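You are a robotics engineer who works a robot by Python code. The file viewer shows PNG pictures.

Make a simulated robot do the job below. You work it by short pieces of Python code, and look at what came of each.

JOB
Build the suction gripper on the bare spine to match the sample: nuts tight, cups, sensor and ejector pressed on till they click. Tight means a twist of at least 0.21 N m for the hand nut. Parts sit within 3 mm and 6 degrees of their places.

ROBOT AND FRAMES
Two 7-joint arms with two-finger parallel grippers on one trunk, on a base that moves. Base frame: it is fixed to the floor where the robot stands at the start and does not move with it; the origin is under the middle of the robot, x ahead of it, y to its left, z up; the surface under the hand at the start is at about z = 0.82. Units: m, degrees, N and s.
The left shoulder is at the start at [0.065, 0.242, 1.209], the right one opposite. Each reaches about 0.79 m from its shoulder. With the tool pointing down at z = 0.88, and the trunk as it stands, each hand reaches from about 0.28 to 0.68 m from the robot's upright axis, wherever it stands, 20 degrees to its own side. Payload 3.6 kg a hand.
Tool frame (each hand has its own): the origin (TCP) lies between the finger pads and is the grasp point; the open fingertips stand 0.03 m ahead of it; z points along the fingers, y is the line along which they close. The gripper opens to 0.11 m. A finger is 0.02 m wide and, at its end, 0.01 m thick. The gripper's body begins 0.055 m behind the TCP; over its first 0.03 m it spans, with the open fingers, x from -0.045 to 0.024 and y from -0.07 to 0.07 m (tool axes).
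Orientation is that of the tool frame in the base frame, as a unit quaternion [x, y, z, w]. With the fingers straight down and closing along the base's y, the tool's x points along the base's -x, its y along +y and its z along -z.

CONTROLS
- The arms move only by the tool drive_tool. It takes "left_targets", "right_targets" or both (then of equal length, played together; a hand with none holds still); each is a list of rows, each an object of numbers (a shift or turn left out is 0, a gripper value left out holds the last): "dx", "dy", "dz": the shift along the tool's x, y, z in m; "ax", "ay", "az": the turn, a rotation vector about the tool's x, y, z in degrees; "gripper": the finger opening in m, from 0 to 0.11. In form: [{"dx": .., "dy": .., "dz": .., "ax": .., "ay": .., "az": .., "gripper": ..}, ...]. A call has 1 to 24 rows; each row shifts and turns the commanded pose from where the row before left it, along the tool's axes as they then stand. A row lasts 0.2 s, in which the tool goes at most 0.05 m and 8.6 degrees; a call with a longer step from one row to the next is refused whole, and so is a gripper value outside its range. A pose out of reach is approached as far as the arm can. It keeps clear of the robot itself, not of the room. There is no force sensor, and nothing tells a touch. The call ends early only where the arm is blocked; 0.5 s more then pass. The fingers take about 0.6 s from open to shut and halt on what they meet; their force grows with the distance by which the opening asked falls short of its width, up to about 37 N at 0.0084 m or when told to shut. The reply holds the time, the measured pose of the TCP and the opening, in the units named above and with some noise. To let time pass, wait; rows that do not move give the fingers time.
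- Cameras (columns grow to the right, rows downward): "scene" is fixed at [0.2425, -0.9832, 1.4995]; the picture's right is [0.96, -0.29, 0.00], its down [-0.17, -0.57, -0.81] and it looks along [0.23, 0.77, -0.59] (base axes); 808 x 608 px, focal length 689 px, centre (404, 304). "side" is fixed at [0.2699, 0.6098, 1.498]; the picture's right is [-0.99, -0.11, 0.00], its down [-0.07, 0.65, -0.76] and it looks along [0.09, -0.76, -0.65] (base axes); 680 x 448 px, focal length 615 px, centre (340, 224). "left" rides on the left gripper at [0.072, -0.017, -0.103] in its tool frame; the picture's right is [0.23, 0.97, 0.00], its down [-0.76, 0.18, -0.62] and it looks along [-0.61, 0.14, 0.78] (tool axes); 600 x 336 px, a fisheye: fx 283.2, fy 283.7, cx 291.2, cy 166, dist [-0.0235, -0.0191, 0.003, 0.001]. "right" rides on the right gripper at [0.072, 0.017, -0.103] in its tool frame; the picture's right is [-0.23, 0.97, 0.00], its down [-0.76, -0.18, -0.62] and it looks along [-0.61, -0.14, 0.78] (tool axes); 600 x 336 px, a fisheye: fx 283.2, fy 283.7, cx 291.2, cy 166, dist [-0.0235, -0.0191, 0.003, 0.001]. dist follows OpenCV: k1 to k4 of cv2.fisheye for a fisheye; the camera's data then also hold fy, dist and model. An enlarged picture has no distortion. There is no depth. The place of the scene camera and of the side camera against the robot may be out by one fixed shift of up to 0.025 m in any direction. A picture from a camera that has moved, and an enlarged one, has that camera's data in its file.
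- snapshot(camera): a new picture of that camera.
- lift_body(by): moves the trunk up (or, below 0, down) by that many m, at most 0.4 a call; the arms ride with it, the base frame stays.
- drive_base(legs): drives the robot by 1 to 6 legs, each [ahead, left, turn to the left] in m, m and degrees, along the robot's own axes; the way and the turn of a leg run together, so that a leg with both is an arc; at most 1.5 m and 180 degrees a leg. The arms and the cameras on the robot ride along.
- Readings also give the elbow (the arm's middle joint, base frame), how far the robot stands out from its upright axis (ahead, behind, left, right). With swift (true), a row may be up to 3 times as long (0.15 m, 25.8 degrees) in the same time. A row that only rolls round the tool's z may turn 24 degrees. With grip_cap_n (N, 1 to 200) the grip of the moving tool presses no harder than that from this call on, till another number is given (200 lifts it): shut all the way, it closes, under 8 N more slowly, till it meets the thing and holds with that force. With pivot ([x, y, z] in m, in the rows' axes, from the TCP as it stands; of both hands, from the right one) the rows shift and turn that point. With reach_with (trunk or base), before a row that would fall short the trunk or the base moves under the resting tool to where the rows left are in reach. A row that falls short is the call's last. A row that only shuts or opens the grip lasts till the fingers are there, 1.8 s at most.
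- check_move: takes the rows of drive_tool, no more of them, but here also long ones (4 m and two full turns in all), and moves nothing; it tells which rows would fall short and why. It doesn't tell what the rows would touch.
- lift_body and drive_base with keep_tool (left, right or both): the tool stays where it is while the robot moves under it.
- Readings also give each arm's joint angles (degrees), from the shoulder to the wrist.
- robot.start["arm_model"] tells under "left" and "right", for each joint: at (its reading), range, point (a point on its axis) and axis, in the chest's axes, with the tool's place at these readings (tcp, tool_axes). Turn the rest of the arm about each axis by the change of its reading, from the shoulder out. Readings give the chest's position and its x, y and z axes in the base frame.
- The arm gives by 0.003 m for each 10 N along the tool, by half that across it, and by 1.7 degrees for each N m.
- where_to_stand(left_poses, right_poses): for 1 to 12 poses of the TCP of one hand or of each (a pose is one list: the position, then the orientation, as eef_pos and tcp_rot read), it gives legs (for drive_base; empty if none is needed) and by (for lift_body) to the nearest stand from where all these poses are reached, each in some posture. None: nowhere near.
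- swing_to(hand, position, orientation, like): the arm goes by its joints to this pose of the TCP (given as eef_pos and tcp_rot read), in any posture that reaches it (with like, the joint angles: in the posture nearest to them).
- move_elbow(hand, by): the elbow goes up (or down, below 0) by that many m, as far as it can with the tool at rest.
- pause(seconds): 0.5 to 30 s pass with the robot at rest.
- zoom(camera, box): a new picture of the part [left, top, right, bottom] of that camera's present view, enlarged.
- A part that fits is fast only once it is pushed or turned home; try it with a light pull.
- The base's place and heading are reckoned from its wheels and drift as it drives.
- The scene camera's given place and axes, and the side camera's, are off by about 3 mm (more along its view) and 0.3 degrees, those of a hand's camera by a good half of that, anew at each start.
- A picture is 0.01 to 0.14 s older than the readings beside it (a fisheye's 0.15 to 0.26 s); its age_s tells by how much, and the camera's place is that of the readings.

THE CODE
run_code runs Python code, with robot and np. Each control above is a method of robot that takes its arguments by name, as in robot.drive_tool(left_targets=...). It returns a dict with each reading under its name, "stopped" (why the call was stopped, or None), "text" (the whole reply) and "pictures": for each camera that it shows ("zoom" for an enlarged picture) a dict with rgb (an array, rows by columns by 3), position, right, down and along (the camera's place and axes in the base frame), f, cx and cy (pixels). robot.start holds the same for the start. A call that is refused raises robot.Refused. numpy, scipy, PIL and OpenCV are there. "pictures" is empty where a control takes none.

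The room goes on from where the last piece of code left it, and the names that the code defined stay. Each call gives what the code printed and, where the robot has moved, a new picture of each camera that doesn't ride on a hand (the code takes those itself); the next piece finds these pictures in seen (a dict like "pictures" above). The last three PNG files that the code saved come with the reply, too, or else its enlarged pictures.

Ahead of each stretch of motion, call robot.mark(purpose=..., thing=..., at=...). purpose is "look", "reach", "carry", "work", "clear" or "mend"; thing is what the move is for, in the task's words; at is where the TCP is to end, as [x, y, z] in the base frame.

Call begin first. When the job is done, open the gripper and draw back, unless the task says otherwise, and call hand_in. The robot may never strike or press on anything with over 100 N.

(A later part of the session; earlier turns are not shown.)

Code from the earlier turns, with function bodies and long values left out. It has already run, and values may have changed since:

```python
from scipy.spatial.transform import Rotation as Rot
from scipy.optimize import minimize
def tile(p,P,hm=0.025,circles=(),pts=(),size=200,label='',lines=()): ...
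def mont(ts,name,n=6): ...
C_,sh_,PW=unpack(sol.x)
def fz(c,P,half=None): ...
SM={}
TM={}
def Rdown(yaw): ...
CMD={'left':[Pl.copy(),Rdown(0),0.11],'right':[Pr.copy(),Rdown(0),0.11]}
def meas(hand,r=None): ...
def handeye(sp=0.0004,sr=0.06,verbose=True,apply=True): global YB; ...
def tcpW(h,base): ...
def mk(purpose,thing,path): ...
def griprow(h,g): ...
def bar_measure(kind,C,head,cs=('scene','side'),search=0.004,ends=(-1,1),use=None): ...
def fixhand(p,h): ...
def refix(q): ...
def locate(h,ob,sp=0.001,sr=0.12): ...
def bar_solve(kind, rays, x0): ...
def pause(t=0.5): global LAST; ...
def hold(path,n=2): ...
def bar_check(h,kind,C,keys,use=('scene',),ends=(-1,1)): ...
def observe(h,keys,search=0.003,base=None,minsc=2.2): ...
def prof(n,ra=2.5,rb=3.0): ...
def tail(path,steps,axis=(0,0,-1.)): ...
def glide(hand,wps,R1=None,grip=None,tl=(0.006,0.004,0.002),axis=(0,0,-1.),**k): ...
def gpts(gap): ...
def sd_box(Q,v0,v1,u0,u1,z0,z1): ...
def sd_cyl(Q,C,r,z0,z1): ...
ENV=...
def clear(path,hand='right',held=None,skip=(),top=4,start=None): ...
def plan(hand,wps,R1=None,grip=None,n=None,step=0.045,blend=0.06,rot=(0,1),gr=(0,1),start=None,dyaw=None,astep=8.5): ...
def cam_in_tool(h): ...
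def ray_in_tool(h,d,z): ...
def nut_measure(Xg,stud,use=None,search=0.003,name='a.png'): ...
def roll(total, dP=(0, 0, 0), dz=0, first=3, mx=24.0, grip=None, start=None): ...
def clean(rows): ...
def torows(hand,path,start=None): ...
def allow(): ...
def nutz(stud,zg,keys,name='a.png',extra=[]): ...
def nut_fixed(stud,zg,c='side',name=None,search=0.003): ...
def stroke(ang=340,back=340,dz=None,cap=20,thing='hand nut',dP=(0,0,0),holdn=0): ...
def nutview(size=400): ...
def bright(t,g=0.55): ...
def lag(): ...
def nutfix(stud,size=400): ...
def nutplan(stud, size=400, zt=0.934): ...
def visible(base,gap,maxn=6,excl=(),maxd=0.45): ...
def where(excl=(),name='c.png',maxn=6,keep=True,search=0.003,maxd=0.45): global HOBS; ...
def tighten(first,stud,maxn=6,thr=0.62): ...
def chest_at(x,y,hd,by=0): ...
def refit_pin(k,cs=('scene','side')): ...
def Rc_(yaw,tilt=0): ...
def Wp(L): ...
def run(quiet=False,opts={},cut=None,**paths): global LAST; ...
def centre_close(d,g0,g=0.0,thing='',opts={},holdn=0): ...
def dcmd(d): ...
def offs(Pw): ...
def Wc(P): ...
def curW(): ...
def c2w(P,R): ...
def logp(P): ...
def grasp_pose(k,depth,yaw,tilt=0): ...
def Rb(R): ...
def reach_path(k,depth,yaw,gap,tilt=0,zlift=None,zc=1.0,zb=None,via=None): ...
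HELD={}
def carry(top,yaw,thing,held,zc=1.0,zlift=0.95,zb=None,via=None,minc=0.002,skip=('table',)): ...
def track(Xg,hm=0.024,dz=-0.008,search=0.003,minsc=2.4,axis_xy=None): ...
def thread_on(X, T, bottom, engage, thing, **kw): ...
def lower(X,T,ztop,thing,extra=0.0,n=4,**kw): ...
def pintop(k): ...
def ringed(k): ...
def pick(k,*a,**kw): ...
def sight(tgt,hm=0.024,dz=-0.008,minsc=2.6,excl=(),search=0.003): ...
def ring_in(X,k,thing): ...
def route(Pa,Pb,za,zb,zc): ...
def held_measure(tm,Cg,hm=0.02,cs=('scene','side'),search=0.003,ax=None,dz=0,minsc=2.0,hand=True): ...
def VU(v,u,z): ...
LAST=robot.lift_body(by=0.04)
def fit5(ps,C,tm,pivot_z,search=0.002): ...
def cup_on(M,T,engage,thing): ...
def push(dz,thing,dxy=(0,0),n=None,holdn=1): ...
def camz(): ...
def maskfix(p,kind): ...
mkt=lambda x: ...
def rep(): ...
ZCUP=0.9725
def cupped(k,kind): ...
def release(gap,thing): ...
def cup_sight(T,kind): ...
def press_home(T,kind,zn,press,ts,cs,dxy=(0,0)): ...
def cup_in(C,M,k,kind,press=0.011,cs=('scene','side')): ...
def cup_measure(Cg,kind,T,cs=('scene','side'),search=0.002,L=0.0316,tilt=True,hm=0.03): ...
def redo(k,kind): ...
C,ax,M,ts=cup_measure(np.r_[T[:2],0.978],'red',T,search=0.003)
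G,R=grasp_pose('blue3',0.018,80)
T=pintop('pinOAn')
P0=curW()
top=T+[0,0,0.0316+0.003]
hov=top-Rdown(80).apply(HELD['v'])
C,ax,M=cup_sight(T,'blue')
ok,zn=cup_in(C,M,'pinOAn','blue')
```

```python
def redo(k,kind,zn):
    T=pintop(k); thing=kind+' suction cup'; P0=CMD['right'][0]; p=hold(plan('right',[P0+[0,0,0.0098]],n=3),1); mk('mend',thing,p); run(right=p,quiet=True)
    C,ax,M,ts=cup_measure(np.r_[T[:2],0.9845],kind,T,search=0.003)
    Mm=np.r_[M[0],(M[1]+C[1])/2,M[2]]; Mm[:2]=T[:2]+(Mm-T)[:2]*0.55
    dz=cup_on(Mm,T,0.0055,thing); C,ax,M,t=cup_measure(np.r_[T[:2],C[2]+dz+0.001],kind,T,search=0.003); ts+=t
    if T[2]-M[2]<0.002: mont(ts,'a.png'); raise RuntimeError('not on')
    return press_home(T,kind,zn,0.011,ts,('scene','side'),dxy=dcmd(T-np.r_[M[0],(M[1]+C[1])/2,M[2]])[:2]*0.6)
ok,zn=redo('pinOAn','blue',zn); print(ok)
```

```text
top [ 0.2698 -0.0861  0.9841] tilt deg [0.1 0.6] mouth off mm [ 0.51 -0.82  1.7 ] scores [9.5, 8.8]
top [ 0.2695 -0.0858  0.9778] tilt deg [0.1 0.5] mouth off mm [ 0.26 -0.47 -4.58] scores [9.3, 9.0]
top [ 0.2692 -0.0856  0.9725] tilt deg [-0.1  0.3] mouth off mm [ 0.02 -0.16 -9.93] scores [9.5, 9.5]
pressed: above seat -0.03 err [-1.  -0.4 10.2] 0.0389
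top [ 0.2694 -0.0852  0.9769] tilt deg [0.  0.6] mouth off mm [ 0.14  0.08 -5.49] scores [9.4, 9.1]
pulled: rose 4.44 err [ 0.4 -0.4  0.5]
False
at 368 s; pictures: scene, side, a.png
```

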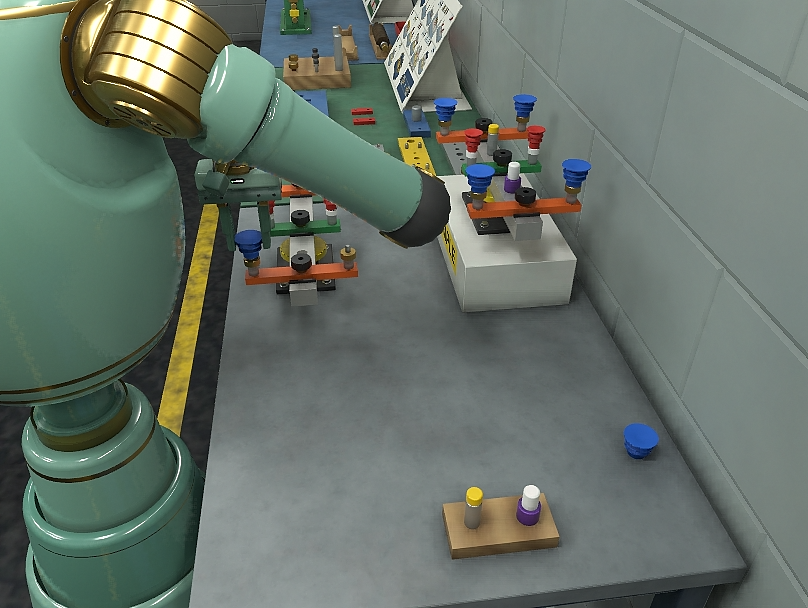

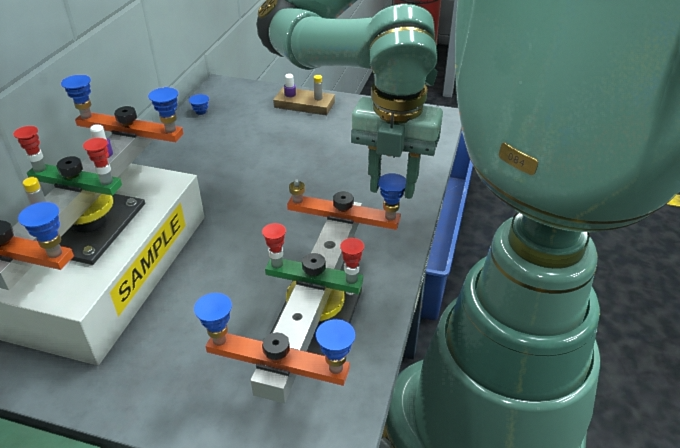

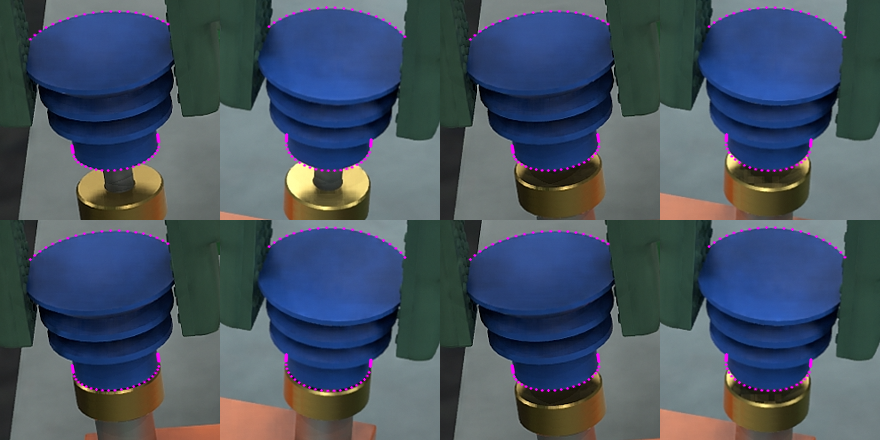

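```python
def handz(): return (LAST['right_eef_pos'][2]+camz())/2
def press_home(T,kind,zn,press,ts,cs,dxy=(0,0),cap=4,pull=0.004):
    thing=kind+' suction cup'
    push(zn-press-CMD['right'][0][2],thing,dxy=dxy,n=6,holdn=1); C,ax,M,t=cup_measure(np.r_[T[:2],ZCUP],kind,T,cs); ts+=t; z1=C[2]; h1=handz()
    print('pressed: above seat %.2f'%((z1-ZCUP)*1e3),'err',np.round((meas('right')[0]-CMD['right'][0])*1e3,1),LAST['right_finger_gap'],LAST['right_joint angles'],LAST['chest position'])
    push(zn-0.0015-CMD['right'][0][2],thing,n=3,holdn=0); print('eased',LAST['right_joint angles'],LAST['chest position'])
    P0,R0_,_=CMD['right']; d=pull+0.0015; p=hold([(P0,R0_,0.0)]+[(P0+[0,0,d*f],R0_,None) for f in(0.3,0.65,1)],1)
    mk('work',thing,p); run(right=p,opts=dict(grip_cap_n=cap),quiet=True)
    C,ax,M,t=cup_measure(np.r_[T[:2],ZCUP+0.0015],kind,T,cs,search=0.003); ts+=t
    print('pulled: cup rose %.2f hand rose %.2f'%((C[2]-z1)*1e3,(handz()-h1)*1e3),'err',np.round((meas('right')[0]-CMD['right'][0])*1e3,1),LAST['right_finger_gap']); mont(ts,'a.png',4)
    return abs(C[2]-z1)<0.0004 and abs(z1-ZCUP)<0.0006,zn
def redo(k,kind,zn):
    T=pintop(k); thing=kind+' suction cup'; P0,R0_,_=CMD['right']; p=hold(plan('right',[np.r_[P0[:2],zn+0.0125]],n=3),1); mk('mend',thing,p); run(right=p,quiet=True,opts=dict(grip_cap_n=200))
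    C,ax,M,ts=cup_measure(np.r_[T[:2],0.985],kind,T,search=0.003)
    Mm=np.r_[M[0],(M[1]+C[1])/2,M[2]]; Mm[:2]=T[:2]+(Mm-T)[:2]*0.55
    dz=cup_on(Mm,T,0.0055,thing); C,ax,M,t=cup_measure(np.r_[T[:2],C[2]+dz+0.001],kind,T,search=0.003); ts+=t
    if T[2]-M[2]<0.002: mont(ts,'a.png'); raise RuntimeError('not on')
    zn2=CMD['right'][0][2]-(C[2]-ZCUP); print('neutral diff %.2f'%((zn2-zn)*1e3))
    return press_home(T,kind,(zn+zn2)/2,0.011,ts,('scene','side'),dxy=dcmd(T-np.r_[M[0],(M[1]+C[1])/2,M[2]])[:2]*0.6)
ok,zn=redo('pinOAn','blue',zn); print(ok)
```

```text
top [ 0.2694 -0.0854  0.9854] tilt deg [-0.   0.5] mouth off mm [ 0.23 -0.06  3.03] scores [9.5, 8.9]
top [ 0.2688 -0.0853  0.977 ] tilt deg [-0.2  0.6] mouth off mm [-0.29 -0.05 -5.42] scores [9.4, 9.0]
neutral diff -0.51
top [ 0.2692 -0.0856  0.9725] tilt deg [-0.1  0.2] mouth off mm [ 0.02 -0.15 -9.94] scores [9.5, 9.5]
pressed: above seat -0.04 err [-1.2 -0.3  9.4] 0.0389 [44.8, 34.0, -70.7, 135.5, 106.2, -139.1, 107.8] [0.0182, -0.1819, 1.3005]
eased [45.3, 34.1, -71.1, 135.7, 106.4, -138.8, 108.1] [0.0194, -0.1818, 1.2995]
top [ 0.269  -0.0854  0.9763] tilt deg [-0.   0.6] mouth off mm [-0.23 -0.13 -6.1 ] scores [9.5, 9.2]
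pulled: cup rose 3.84 hand rose 4.35 err [-0.5 -1.3 -0.6] 0.0398
False
at 374 s; pictures: scene, side, a.png
```

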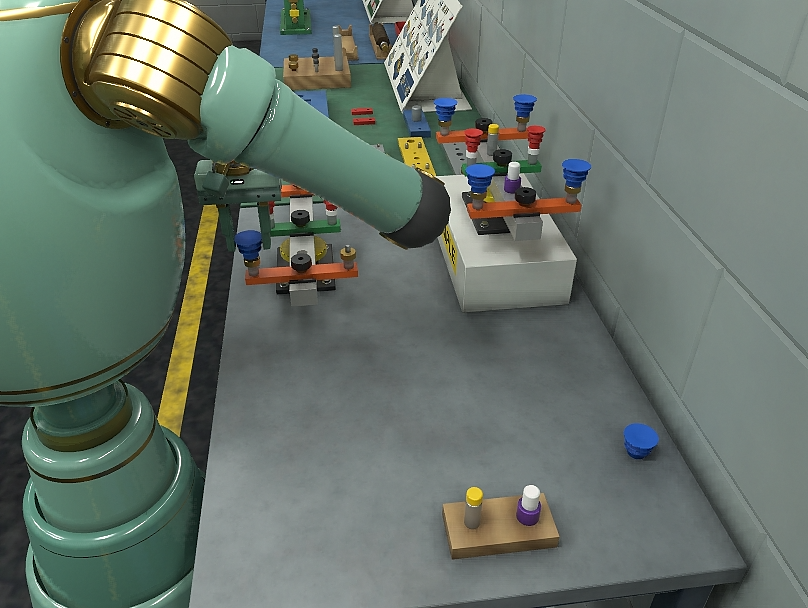

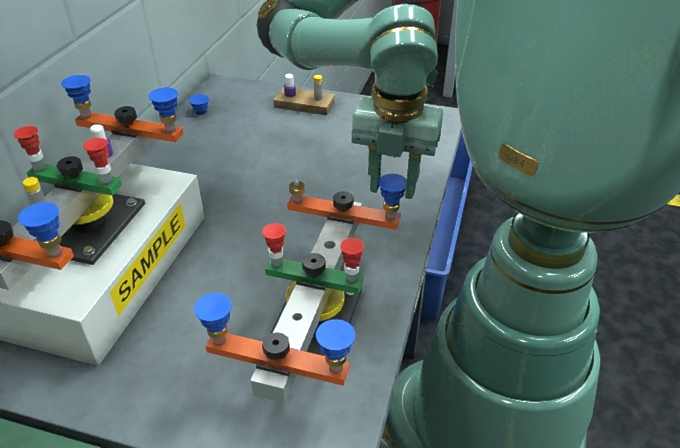

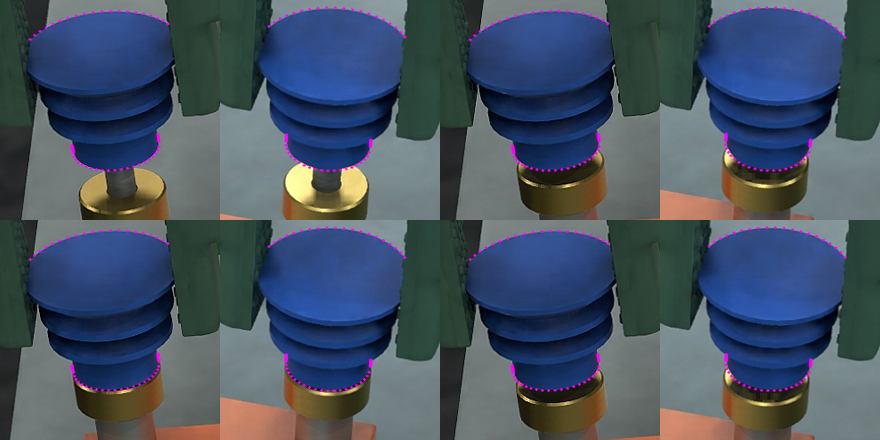

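```python
def press_home(T,kind,zn,press,ts,cs,dxy=(0,0),cap=1.5,steps=(0.002,0.0015,0.0015)):
    thing=kind+' suction cup'
    push(zn-press-CMD['right'][0][2],thing,dxy=dxy,n=6,holdn=1); C,ax,M,t=cup_measure(np.r_[T[:2],ZCUP],kind,T,cs); ts+=t; z1=C[2]; h1=handz()
    print('pressed: above seat %.2f'%((z1-ZCUP)*1e3),'err',np.round((meas('right')[0]-CMD['right'][0])*1e3,1),LAST['right_finger_gap'])
    push(zn-0.0015-CMD['right'][0][2],thing,n=3,holdn=0)
    P0,R0_,_=CMD['right']; p=[(P0,R0_,0.0)]; mk('work',thing,p); run(right=hold(p,1),opts=dict(grip_cap_n=cap),quiet=True); print('loosened gap',LAST['right_finger_gap'])
    for s in steps:
        push(s,thing,n=2,holdn=1); C,ax,M,t=cup_measure(np.r_[T[:2],ZCUP+0.001],kind,T,cs,search=0.003); ts+=t
        print('  aim %.1f: cup rose %.2f hand rose %.2f'%((CMD['right'][0][2]-zn)*1e3,(C[2]-z1)*1e3,(handz()-h1)*1e3),'err',np.round((meas('right')[0]-CMD['right'][0])*1e3,1),LAST['right_finger_gap'])
        if C[2]-z1>0.0006 or handz()-h1>0.002: break
    mont(ts[-8:],'a.png',4)
    return abs(C[2]-z1)<0.0004 and abs(z1-ZCUP)<0.0006,zn
ok,zn=redo('pinOAn','blue',zn); print(ok)
```

```text
top [ 0.2689 -0.0853  0.9863] tilt deg [0.2 0.1] mouth off mm [-0.45  0.27  3.93] scores [9.6, 9.0]
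top [ 0.2689 -0.0853  0.977 ] tilt deg [0.  0.3] mouth off mm [-0.28  0.16 -5.41] scores [9.4, 9.1]
neutral diff -1.41
top [ 0.2692 -0.0856  0.9725] tilt deg [-0.   0.4] mouth off mm [ 0.01 -0.17 -9.92] scores [9.5, 9.5]
pressed: above seat -0.02 err [-0.7 -1.4  9.9] 0.0389
loosened gap 0.0397
top [ 0.2692 -0.0857  0.9725] tilt deg [-0.   0.2] mouth off mm [ 0.02 -0.15 -9.89] scores [9.5, 9.6]
  aim 0.5: cup rose 0.03 hand rose -0.08 err [-0.7 -1.4 -1.9] 0.0396
top [ 0.2693 -0.0856  0.9725] tilt deg [0.  0.2] mouth off mm [ 0.01 -0.13 -9.9 ] scores [9.5, 9.6]
  aim 2.0: cup rose 0.03 hand rose -0.03 err [-0.7 -1.4 -3.4] 0.0396
top [ 0.2693 -0.0856  0.9725] tilt deg [0.  0.2] mouth off mm [ 0.02 -0.14 -9.89] scores [9.5, 9.6]
  aim 3.5: cup rose 0.03 hand rose 0.12 err [-0.6 -1.4 -4.7] 0.0396
True
at 381 s; pictures: scene, side, a.png
```

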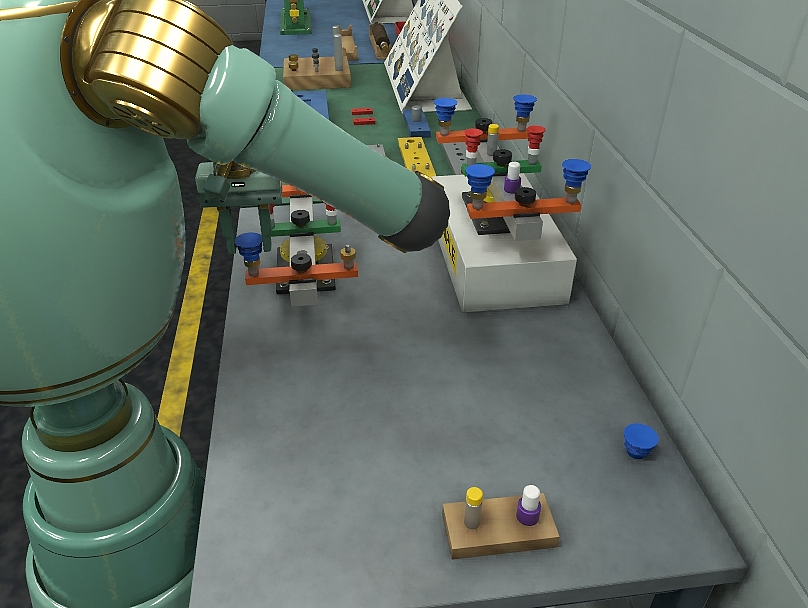

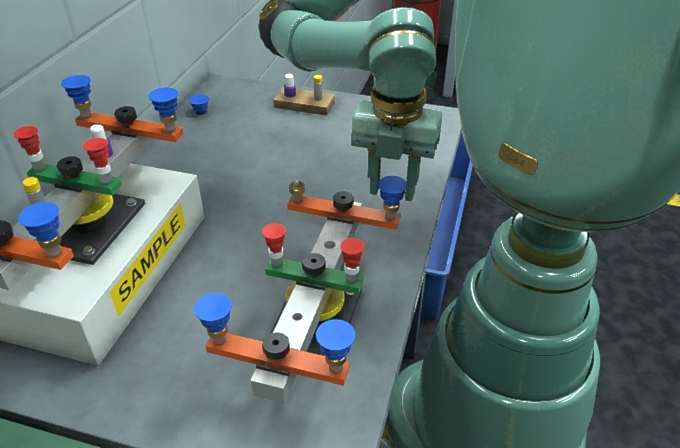

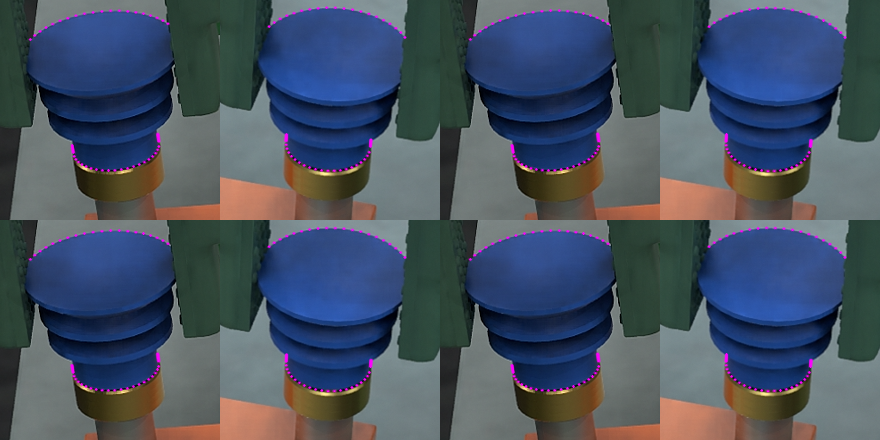

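```python
print(CMD['right'], curW())
def toVU(P):
    a=VU(1,0,0);b=VU(0,1,0); return np.array([P@a,P@b,P[2]])
for k in ['blue4','sensor','ejector','holeS','holeE']: print(k,toVU(PW[k]))
print(toVU(curW()), toVU(pintop('pinOAf')))
```

```text
[array([ 0.2694, -0.0908,  0.9886]), Rotation.from_matrix(array([[-0.1862, -0.9825,  0.001 ],
                            [-0.9825,  0.1862,  0.    ],
                            [-0.0002, -0.001 , -1.    ]])), 0.0] [ 0.2697 -0.0864  0.9861]
blue4 [ 0.7628 -0.3776  0.8529]
sensor [ 0.5293 -0.4684  0.8936]
ejector [ 0.5931 -0.4684  0.8868]
holeS [0.3517 0.1693 0.9009]
holeE [0.3517 0.0298 0.9009]
[ 0.2803 -0.0404  0.9861] [ 0.4231 -0.0395  0.9507]
at 381 s; pictures: none, as the robot has not moved
```

```python
release(0.058,'blue suction cup'); cupped('pinOAn','blue')
P0=curW()
up=np.array([0,0,1.])
for yaw,tilt in((5,-5),(5,-7),(0,-7),(10,-7),(-5,-8)):
    G,R=grasp_pose('blue4',0.018,yaw,tilt)
    via=[P0+VU(0.003,0.008,0.045),VU(0.42,-0.06,1.03),VU(0.58,-0.21,0.99),G+up*0.07+VU(-0.015,-0.005,0),G+up*0.03,G]
    p,G,R=reach_path('blue4',0.018,yaw,0.058,tilt,via=via); c=clear(p,top=5)
    print(yaw,tilt,len(p),c)
```

```text
clear: [('cupAn', 4.0, 1), ('blue4', 8.0, 16), ('table', 12.7, 19), ('wall', 20.6, 16), ('ringpinOAn', 24.6, 0)] of 20
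5 -5 20 0.003991819723935977
clear: [('cupAn', 4.0, 1), ('blue4', 8.0, 16), ('table', 12.4, 19), ('wall', 23.6, 16), ('ringpinOAn', 24.6, 0)] of 20
5 -7 20 0.003997076609928463
clear: [('cupAn', 4.0, 1), ('blue4', 8.0, 16), ('table', 12.4, 19), ('ringpinOAn', 24.6, 0), ('wall', 25.1, 16)] of 20
0 -7 20 0.003999934001739498
clear: [('cupAn', 4.0, 1), ('blue4', 8.0, 16), ('table', 12.4, 19), ('wall', 22.4, 16), ('ringpinOAn', 24.6, 0)] of 20
10 -7 20 0.003994074334697351
clear: [('cupAn', 4.0, 1), ('blue4', 8.0, 16), ('table', 12.2, 19), ('ringpinOAn', 24.6, 0), ('pinAn', 25.9, 0)] of 20
-5 -8 20 0.004006001701348878
at 382 s; pictures: scene, side
```

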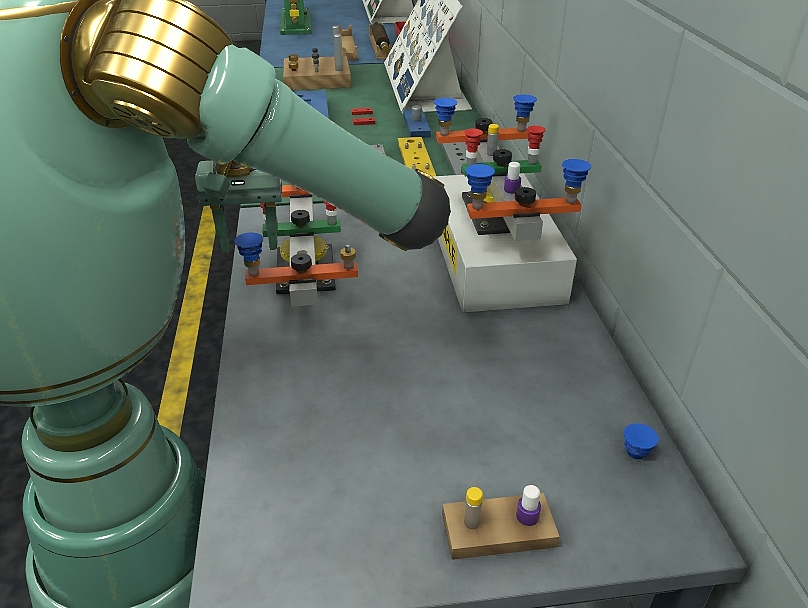

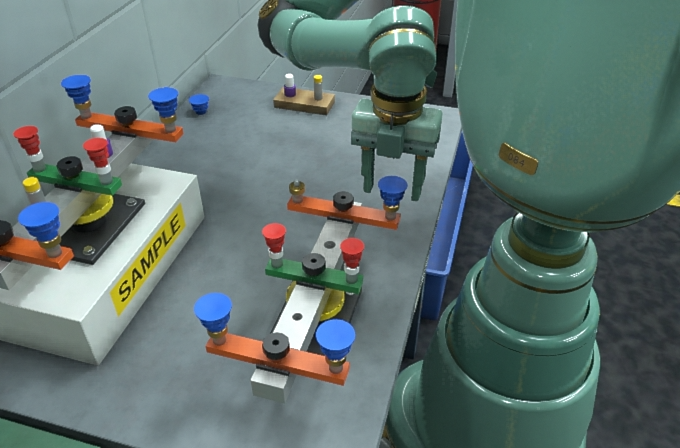

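```python
G,R=grasp_pose('blue4',0.018,5,-5)
via=[P0+VU(0.001,0.004,0.05),VU(0.42,-0.06,1.035),VU(0.58,-0.21,0.99),G+up*0.07+VU(-0.015,-0.005,0),G+up*0.03,G]
pick('blue4','blue suction cup',0.018,5,0.058,tilt=-5,via=via)
print(HELD)
```

```text
clear: [('cupAn', 5.2, 1), ('blue4', 8.0, 16), ('table', 12.7, 19), ('wall', 20.6, 16)] of 20
right t 387.0 P [ 0.683  -0.5114  0.8627] err mm [ 0.3 -0.9 -2.3] rot err [0.04 0.01 0.21] gap 0.0388 q [14.6, 82.5, -56.2, 59.2, 121.8, -50.0, 21.1] elbow [0.448, -0.5282, 1.2391] chest [0.0187, -0.1824, 1.3001]
{'k': 'blue4', 'v': array([-0.0016, -0.    ,  0.0111]), 'tilt': -5, 'tm': [('c', 0, 0.0209)], 'cmd': array([ 0.6827, -0.5105,  0.865 ]), 'Q': array([ 0.6895, -0.499 ,  0.8529]), 'R': Rotation.from_matrix(array([[-0.9924, -0.0872,  0.0868],
                            [-0.0868,  0.9962,  0.0076],
                            [-0.0872, -0.    , -0.9962]]))}
at 387 s; pictures: scene, side
```

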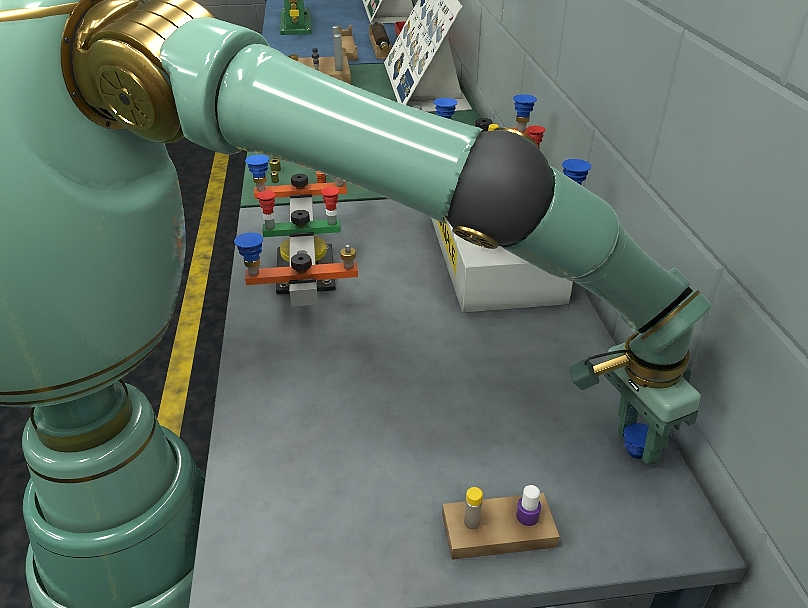

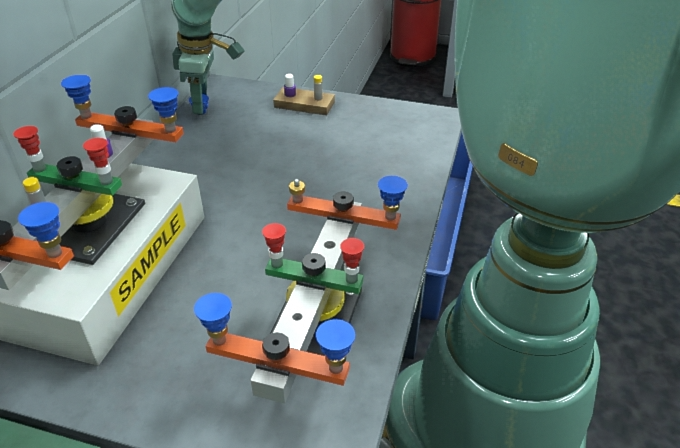

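```python
k='pinOAf'; T=pintop(k); top=T+[0,0,0.0316+0.004]
P0=curW()
Rr=Rdown(80)*Rot.from_euler('y',HELD['tilt'],degrees=True); hov=top-Rr.apply(HELD['v'])
via=[P0+up*0.03,P0+up*0.075+VU(-0.02,0,0),VU(0.55,-0.22,1.01),hov+up*0.035+VU(0.005,-0.012,0),hov+up*0.015,hov]
carry(top,80,'blue suction cup',held=(0.021,0.011,0.0426,0.011),via=via)
C,ax,M=cup_sight(T,'blue')
```

```text
clear: [('pinAf', 5.9, 17), ('ringpinOAf', 12.8, 17), ('wall', 20.6, 0), ('postAf', 22.8, 17)] of 20
right t 391.2 P [ 0.4103 -0.1166  0.9983] err mm [-0.6  1.7 -1.7] rot err [-0.11  0.05  0.  ] gap 0.0388 q [32.7, 51.5, -43.4, 129.9, 101.1, -125.3, 69.3] elbow [0.4551, -0.4101, 1.1264] chest [0.0199, -0.1819, 1.3015]
Traceback (most recent call last):
  File "code97", line 8, in cup_sight
    P,R=where(name=None,search=0.004); logp(P); Cg=P+R.apply(HELD['v'])
        ~~~~~^^^^^^^^^^^^^^^^^^^^^^^^
  File "code60", line 17, in where
    b=hsnap('right'); ks=visible(b,LAST['right_finger_gap'],maxn,excl,maxd); ob,ts=observe('right',ks,base=b,search=search)
                                                                                   ~~~~~~~^^^^^^^^^^^^^^^^^^^^^^^^^^^^^^^^^
  File "code37", line 9, in observe
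    p=hz(h,ctr,base,hm); C,s=fit2(p,PW[k],tm,search)
                             ~~~~^^^^^^^^^^^^^^^^^^^
  File "code25", line 9, in fit2
    for sg,st in((s0,search*200),(sig*2,0.1),(sig,0.05)): r=nm(lambda x:f(x,sg),x,st); x=r.x
                                                            ~~^^^^^^^^^^^^^^^^^^^^^^^
TypeError: 'str' object is not callable
at 391 s; pictures: scene, side, 1119_zoom.png
```

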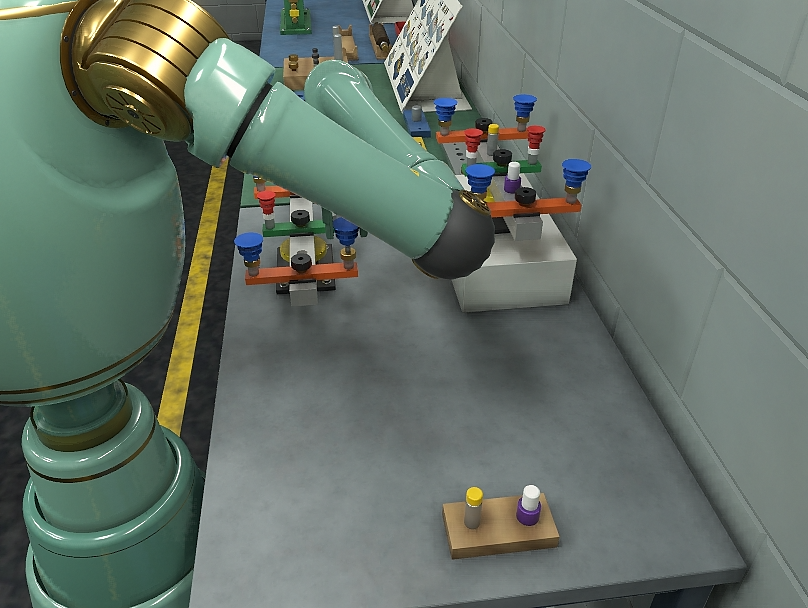

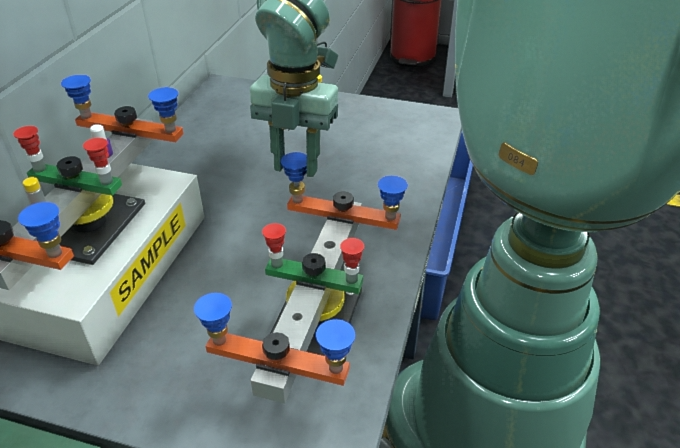

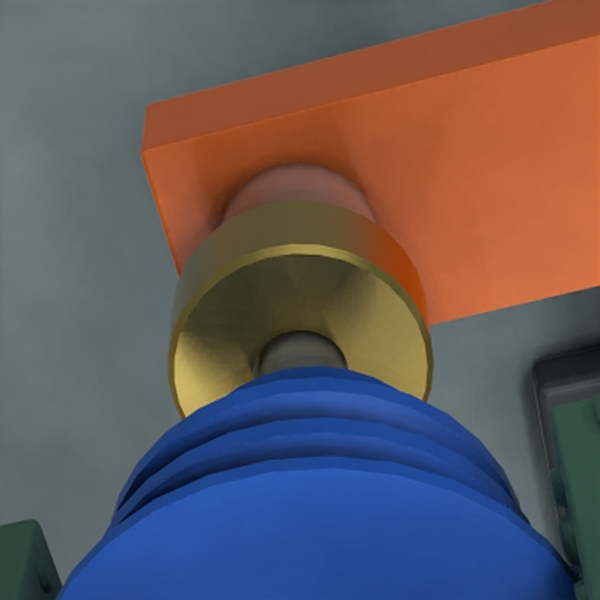

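```python
def nm(f,x0,step):
    x0=np.array(x0,float)
    return minimize(f,x0,method='Nelder-Mead',options=dict(initial_simplex=np.vstack([x0,x0+step*np.eye(len(x0))]),xatol=0.005,fatol=1e-4))
C,ax,M=cup_sight(T,'blue')
```

```text
['blue_An', 'holeE']
locate: shift [-0.33 -0.46  0.45] [-0.04  0.03 -0.01] res [0.03 0.03] TCP [ 0.4101 -0.1102  0.9969] yaw 79.99 tilt [ 4.86 -0.78]
top [ 0.4107 -0.1072  0.9877] tilt deg [-0.2 -0.1] mouth off mm [0.05 2.03 5.43] scores [7.1, 9.3]
in tool [-0.0023 -0.0001  0.0094] expected [-0.0016 -0.      0.0111] err [-0.0006  0.0017 -0.0017]
at 391 s; pictures: a.png
```

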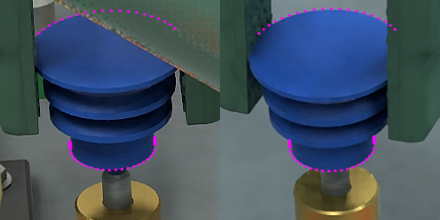

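```python
press_home.__defaults__=((0,0),1.5,(0.003,0.002))
ok,zn=cup_in(C,M,k,'blue'); print(ok,zn)
```

```text
top [ 0.4102 -0.1097  0.9848] tilt deg [0.6 0.6] mouth off mm [-0.8  -0.89  2.43] scores [7.4, 9.4]
top [ 0.4111 -0.1085  0.9773] tilt deg [0.1 1. ] mouth off mm [ 0.32  0.16 -4.97] scores [7.2, 9.3]
neutral diff -0.03
top [ 0.4107 -0.1094  0.9725] tilt deg [-0.4 -0.4] mouth off mm [ 0.23 -0.07 -9.82] scores [7.2, 9.4]
pressed: above seat 0.00 err [-1.9  1.1 10.3] 0.0388
loosened gap 0.0399
top [ 0.4111 -0.1094  0.9725] tilt deg [ 0.3 -0.2] mouth off mm [ 0.14 -0.11 -9.8 ] scores [7.7, 9.7]
  aim 1.5: cup rose 0.02 hand rose -0.05 err [-1.9  1.1 -2.2] 0.0399
top [ 0.411  -0.1093  0.9725] tilt deg [ 0.3 -0.1] mouth off mm [ 0.13 -0.13 -9.8 ] scores [7.9, 9.6]
  aim 3.5: cup rose 0.02 hand rose 2.25 err [-0.6 -0.5 -2.2] 0.0403
True 0.9840897362472693
at 398 s; pictures: scene, side, a.png
```

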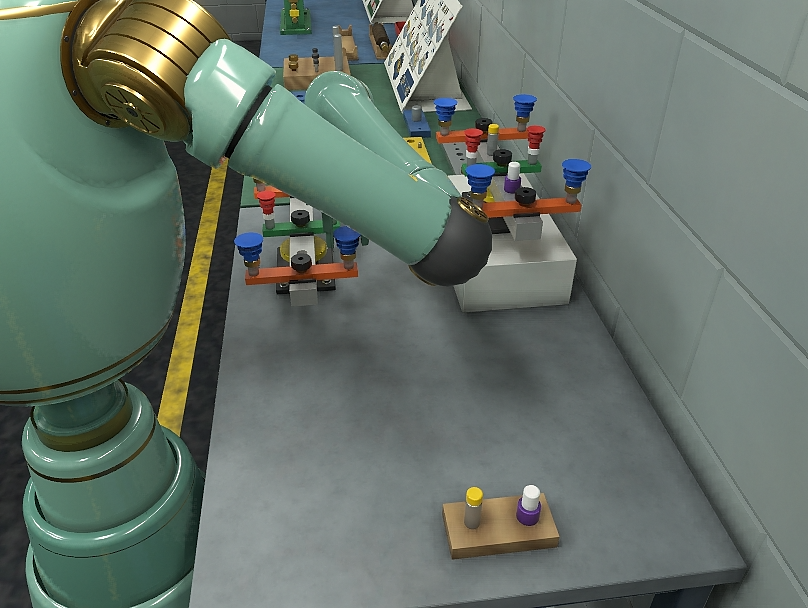

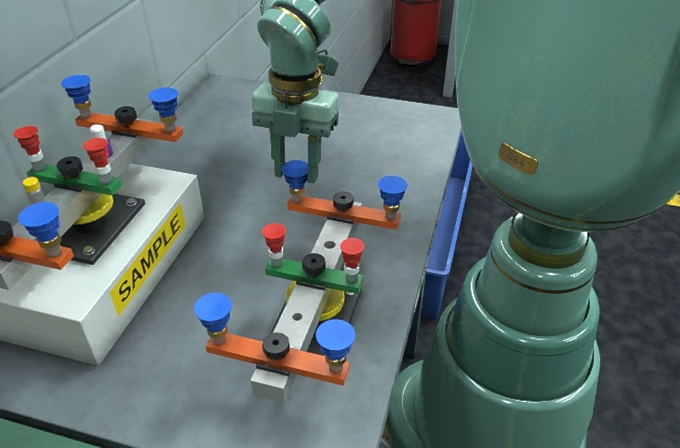

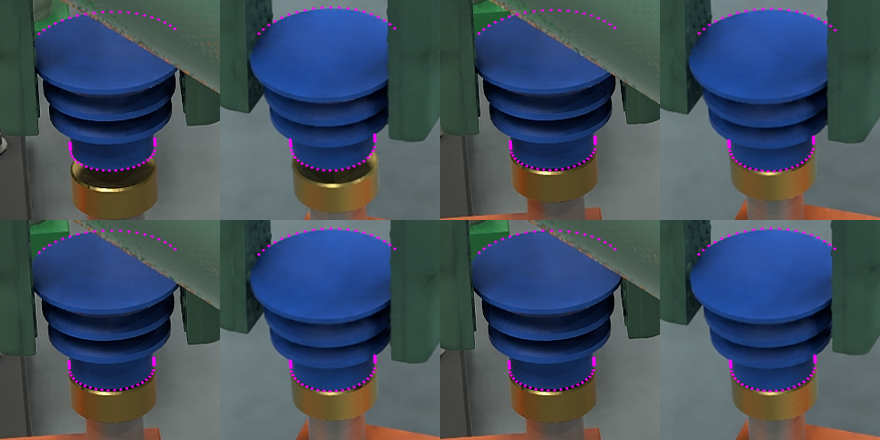

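```python
print(SM.keys())
ts=[]
for c in('scene','side'):
    for key in('sensor','ejector'):
        Pq=PW[key]-[0,0,0.028]; ts.append(tile(fz(c,Pq,45 if c=='scene' else 30),Pq,hm=0.04,size=400,label=c+' '+key))
mont(ts,'a.png',4)
ts=[]
for c in('scene','side'):
    for key in('holeS','holeE'):
        Pq=PW[key]+VU(0.339,0,0.09+0.022); ts.append(tile(fz(c,Pq,34),Pq,hm=0.04,size=400,label=c+' sample '+key))
mont(ts,'b.png',4)
ts=[]
for key in('holeS','holeE'):
    Pq=PW[key]; ts.append(tile(fz('side',Pq,30),Pq,hm=0.025,size=400,label=key))
mont(ts,'c.png',4)
```

```text
dict_keys(['nutA', 'nutB', 'blueAf', 'blueAb', 'redf', 'redb', 'ej', 'sens'])
at 398 s; pictures: a.png, b.png, c.png
```

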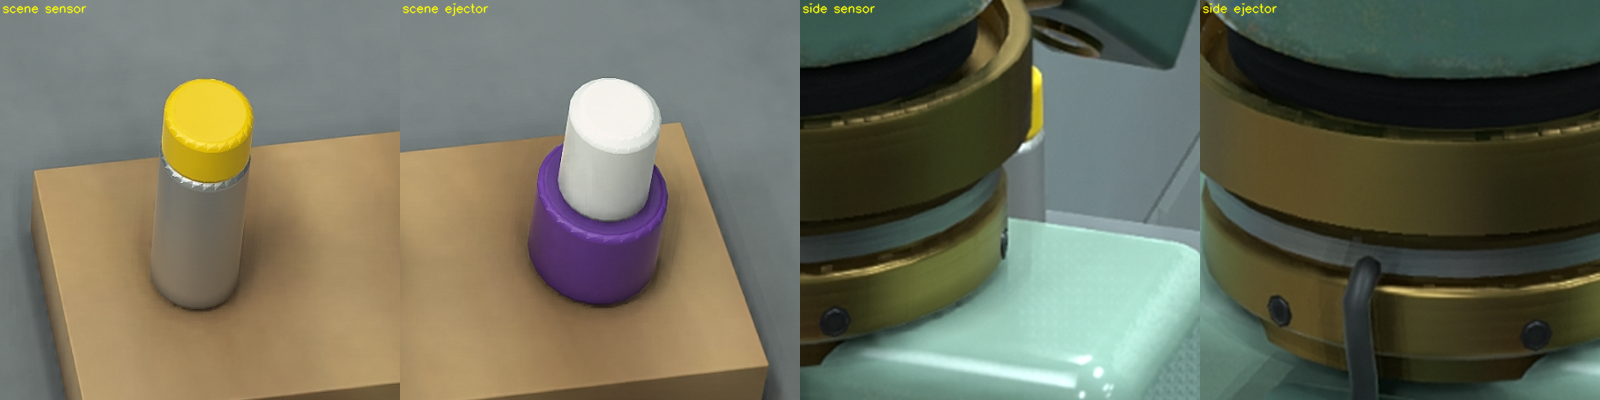

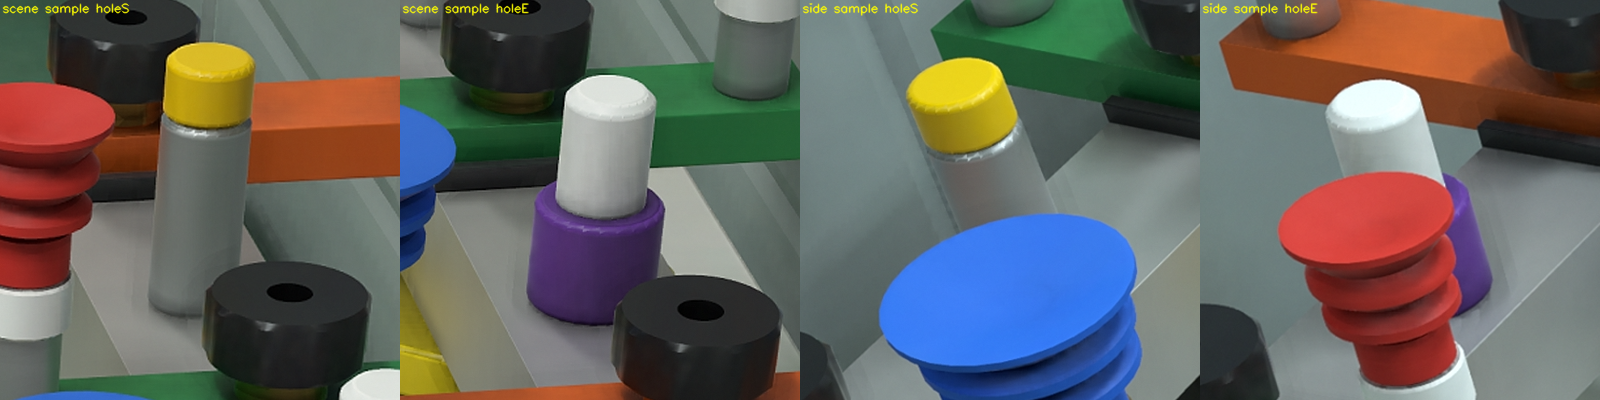

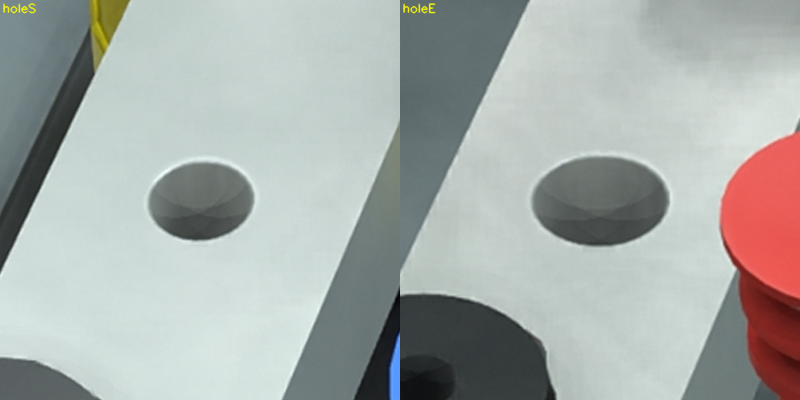

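```python
print(SM)
cupped('pinOAf','blue')
P0=curW()
st=(CMD['right'][0],CMD['right'][1],0.058)
for yaw in(80,50):
    G,R=grasp_pose('sensor',0.028,yaw,0)
    via=[P0+VU(0.0,-0.002,0.05),VU(0.48,-0.12,1.03),VU(0.555,-0.29,1.0),G+up*0.075+VU(0.003,0.01,0),G+up*0.04,G]
    p=glide('right',Wp(via),Rb(R),grip=0.04,gr=(0.3,1),rot=(0.08,0.88),blend=0.08,step=0.049,start=st)
    c=clear(p,top=5,start=st)
    print(yaw,len(p),robot.check_move(right_targets=torows('right',p))['text'][:400])
```

```text
{'nutA': array([ 0.6745, -0.154 ,  1.0238]), 'nutB': array([ 0.6976, -0.0164,  1.0237]), 'blueAf': array([ 0.6038, -0.1419,  1.0621]), 'blueAb': array([ 0.7453, -0.1657,  1.062 ]), 'redf': array([ 0.6465, -0.0076,  1.0621]), 'redb': array([ 0.7487, -0.0249,  1.062 ]), 'ej': array([ 0.6855, -0.0844,  1.0351]), 'sens': array([0.7089, 0.0524, 1.0416])}
clear: [('cupAf', 6.8, 1), ('sensor', 10.9, 12), ('ejector', 14.8, 16), ('block', 23.6, 16), ('ringpinOAf', 23.9, 0)] of 17
80 17 every row is in reach
clear: [('cupAf', 6.8, 1), ('sensor', 10.9, 12), ('ejector', 16.0, 16), ('block', 23.6, 16), ('ringpinOAf', 23.9, 0)] of 17
50 17 every row is in reach
at 398 s; pictures: scene, side
```

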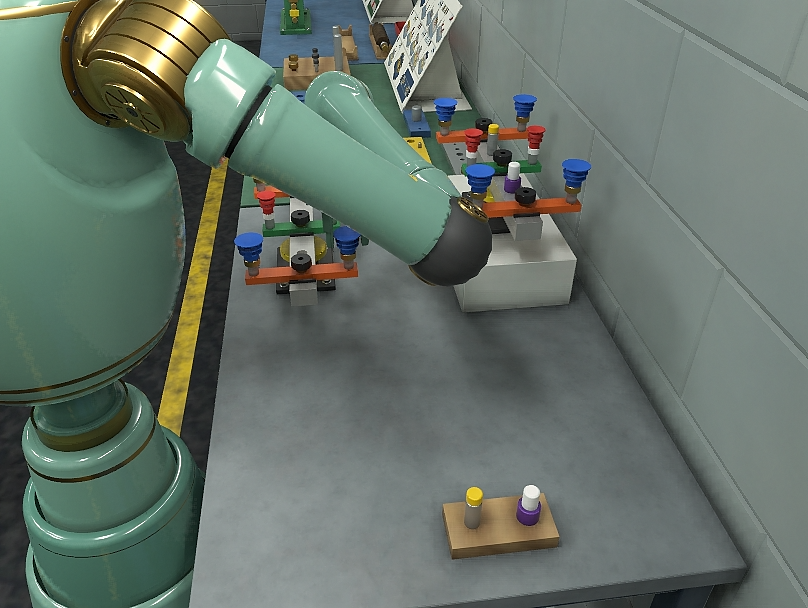

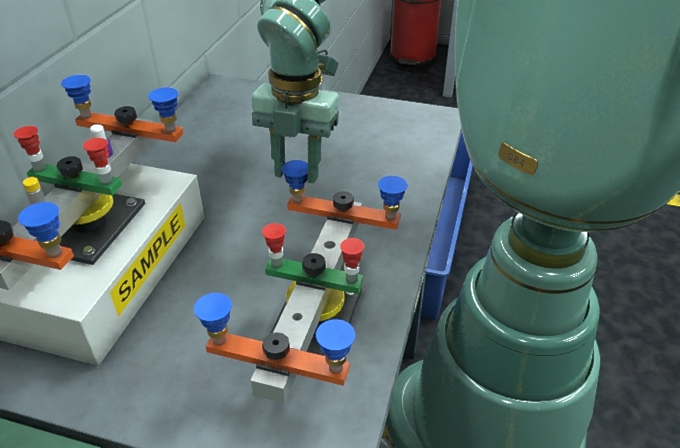

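```python
release(0.058,'blue suction cup')
P0=curW()
G,R=grasp_pose('sensor',0.032,80,0)
via=[P0+VU(0.0,-0.002,0.05),VU(0.48,-0.12,1.03),VU(0.555,-0.29,1.0),G+up*0.085+VU(0.003,0.01,0),G+up*0.05,G+up*0.014]
p=hold(glide('right',Wp(via),Rb(R),grip=0.04,gr=(0.3,1),rot=(0.08,0.88),blend=0.08,step=0.049,tl=(0.007,0.004)),2)
c=clear(p,top=5); assert c>0.004
mk('reach','sensor',p); run(right=p)
P,Rw=where(name='c.png',search=0.004); print('TCP-G',np.round((P-G)*1e3,2))
X,ts=held_measure(TM['sensor'],PW['sensor'],hm=0.04,dz=-0.025); mont(ts,'a.png')
```

```text
clear: [('cupAf', 6.8, 1), ('sensor', 11.0, 13), ('ejector', 17.8, 15), ('ringpinOAf', 23.9, 0), ('pinAf', 25.8, 0)] of 18
right t 402.4 P [ 0.4394 -0.5581  0.9045] err mm [ 0.6 -0.4 -1.2] rot err [-0.    0.06  0.02] gap 0.0396 q [23.4, 111.5, -102.6, 112.7, 75.3, -9.6, -18.5] elbow [0.3935, -0.5698, 1.3795] chest [0.0183, -0.1821, 1.303]
['sensor', 'ejector']
locate: shift [-1.42  0.1   0.71] [ 0.01 -0.02  0.07] res [0.07 0.07] TCP [ 0.4435 -0.5505  0.9051] yaw 79.92 tilt [-0.04 -0.06]
TCP-G [-0.76 -0.7  14.5 ]
part [ 0.4443 -0.5497  0.8935] res 0.0 (with hand [-0.01  0.   -0.  ] )
at 402 s; pictures: scene, side, c.png, a.png
```

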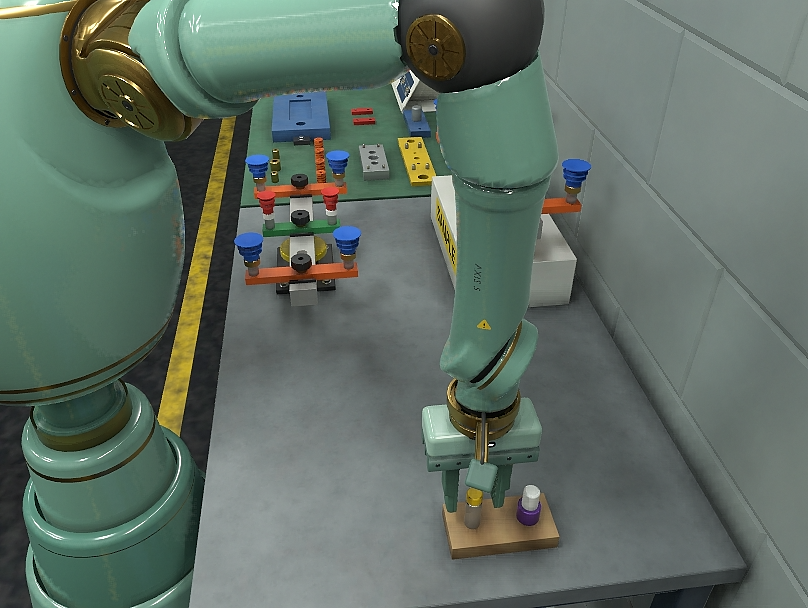

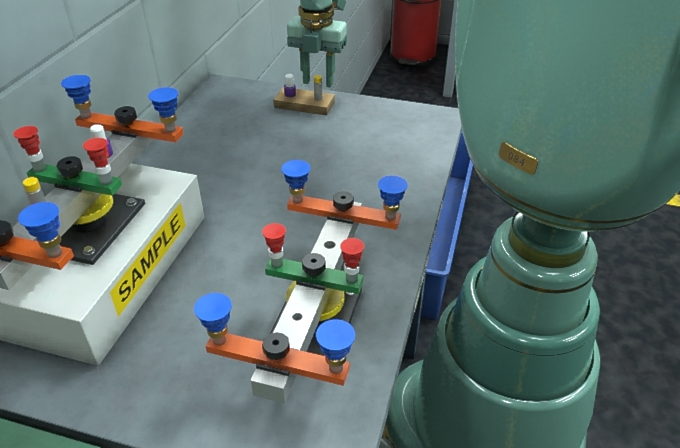

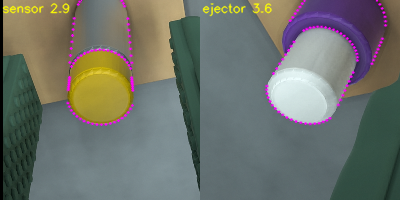

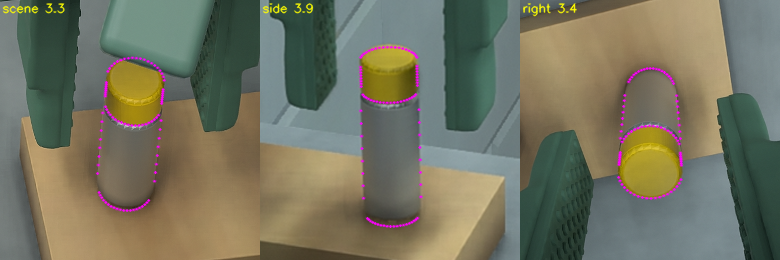

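```python
d=dcmd(G-P); P0,R0_,_=CMD['right']
p=plan('right',[P0+[d[0],d[1],d[2]*0.4],P0+d],n=3,blend=0.002); p=p+[(p[-1][0],p[-1][1],0.0)]
mk('reach','sensor',p); run(right=p)
HELD.clear(); HELD.update(k='sensor',v=R.inv().apply(PW['sensor']-G),tilt=0,tm=TM['sensor'],Q=PW['sensor'].copy()); SENS0=PW.pop('sensor'); ENV.pop('sensor')
P0=CMD['right'][0]
p=hold(plan('right',[P0+[0,0,0.032]],n=4),1); mk('carry','sensor',p); run(right=p)
ts=[]
for c in('scene','side'):
    Pq=SENS0+[0,0,-0.015]; ts.append(tile(fz(c,Pq,60 if c=='scene' else 30),Pq,hm=0.05,size=500,label=c))
mont(ts,'a.png')
```

```text
right t 403.9 P [ 0.4392 -0.5573  0.8897] err mm [-0.4 -0.3 -1.5] rot err [-0.    0.06  0.02] gap 0.0168 q [26.8, 108.8, -105.5, 110.8, 70.9, -10.5, -14.0] elbow [0.4008, -0.5759, 1.3646] chest [0.0185, -0.1821, 1.303]
right t 405.0 P [ 0.4384 -0.5562  0.92  ] err mm [-1.2  0.8 -3.2] rot err [-0.02 -0.1   0.02] gap 0.0168 q [18.7, 114.3, -98.4, 115.2, 79.3, -8.7, -22.0] elbow [0.3959, -0.5654, 1.398] chest [0.0185, -0.1821, 1.303]
at 405 s; pictures: scene, side, a.png
```

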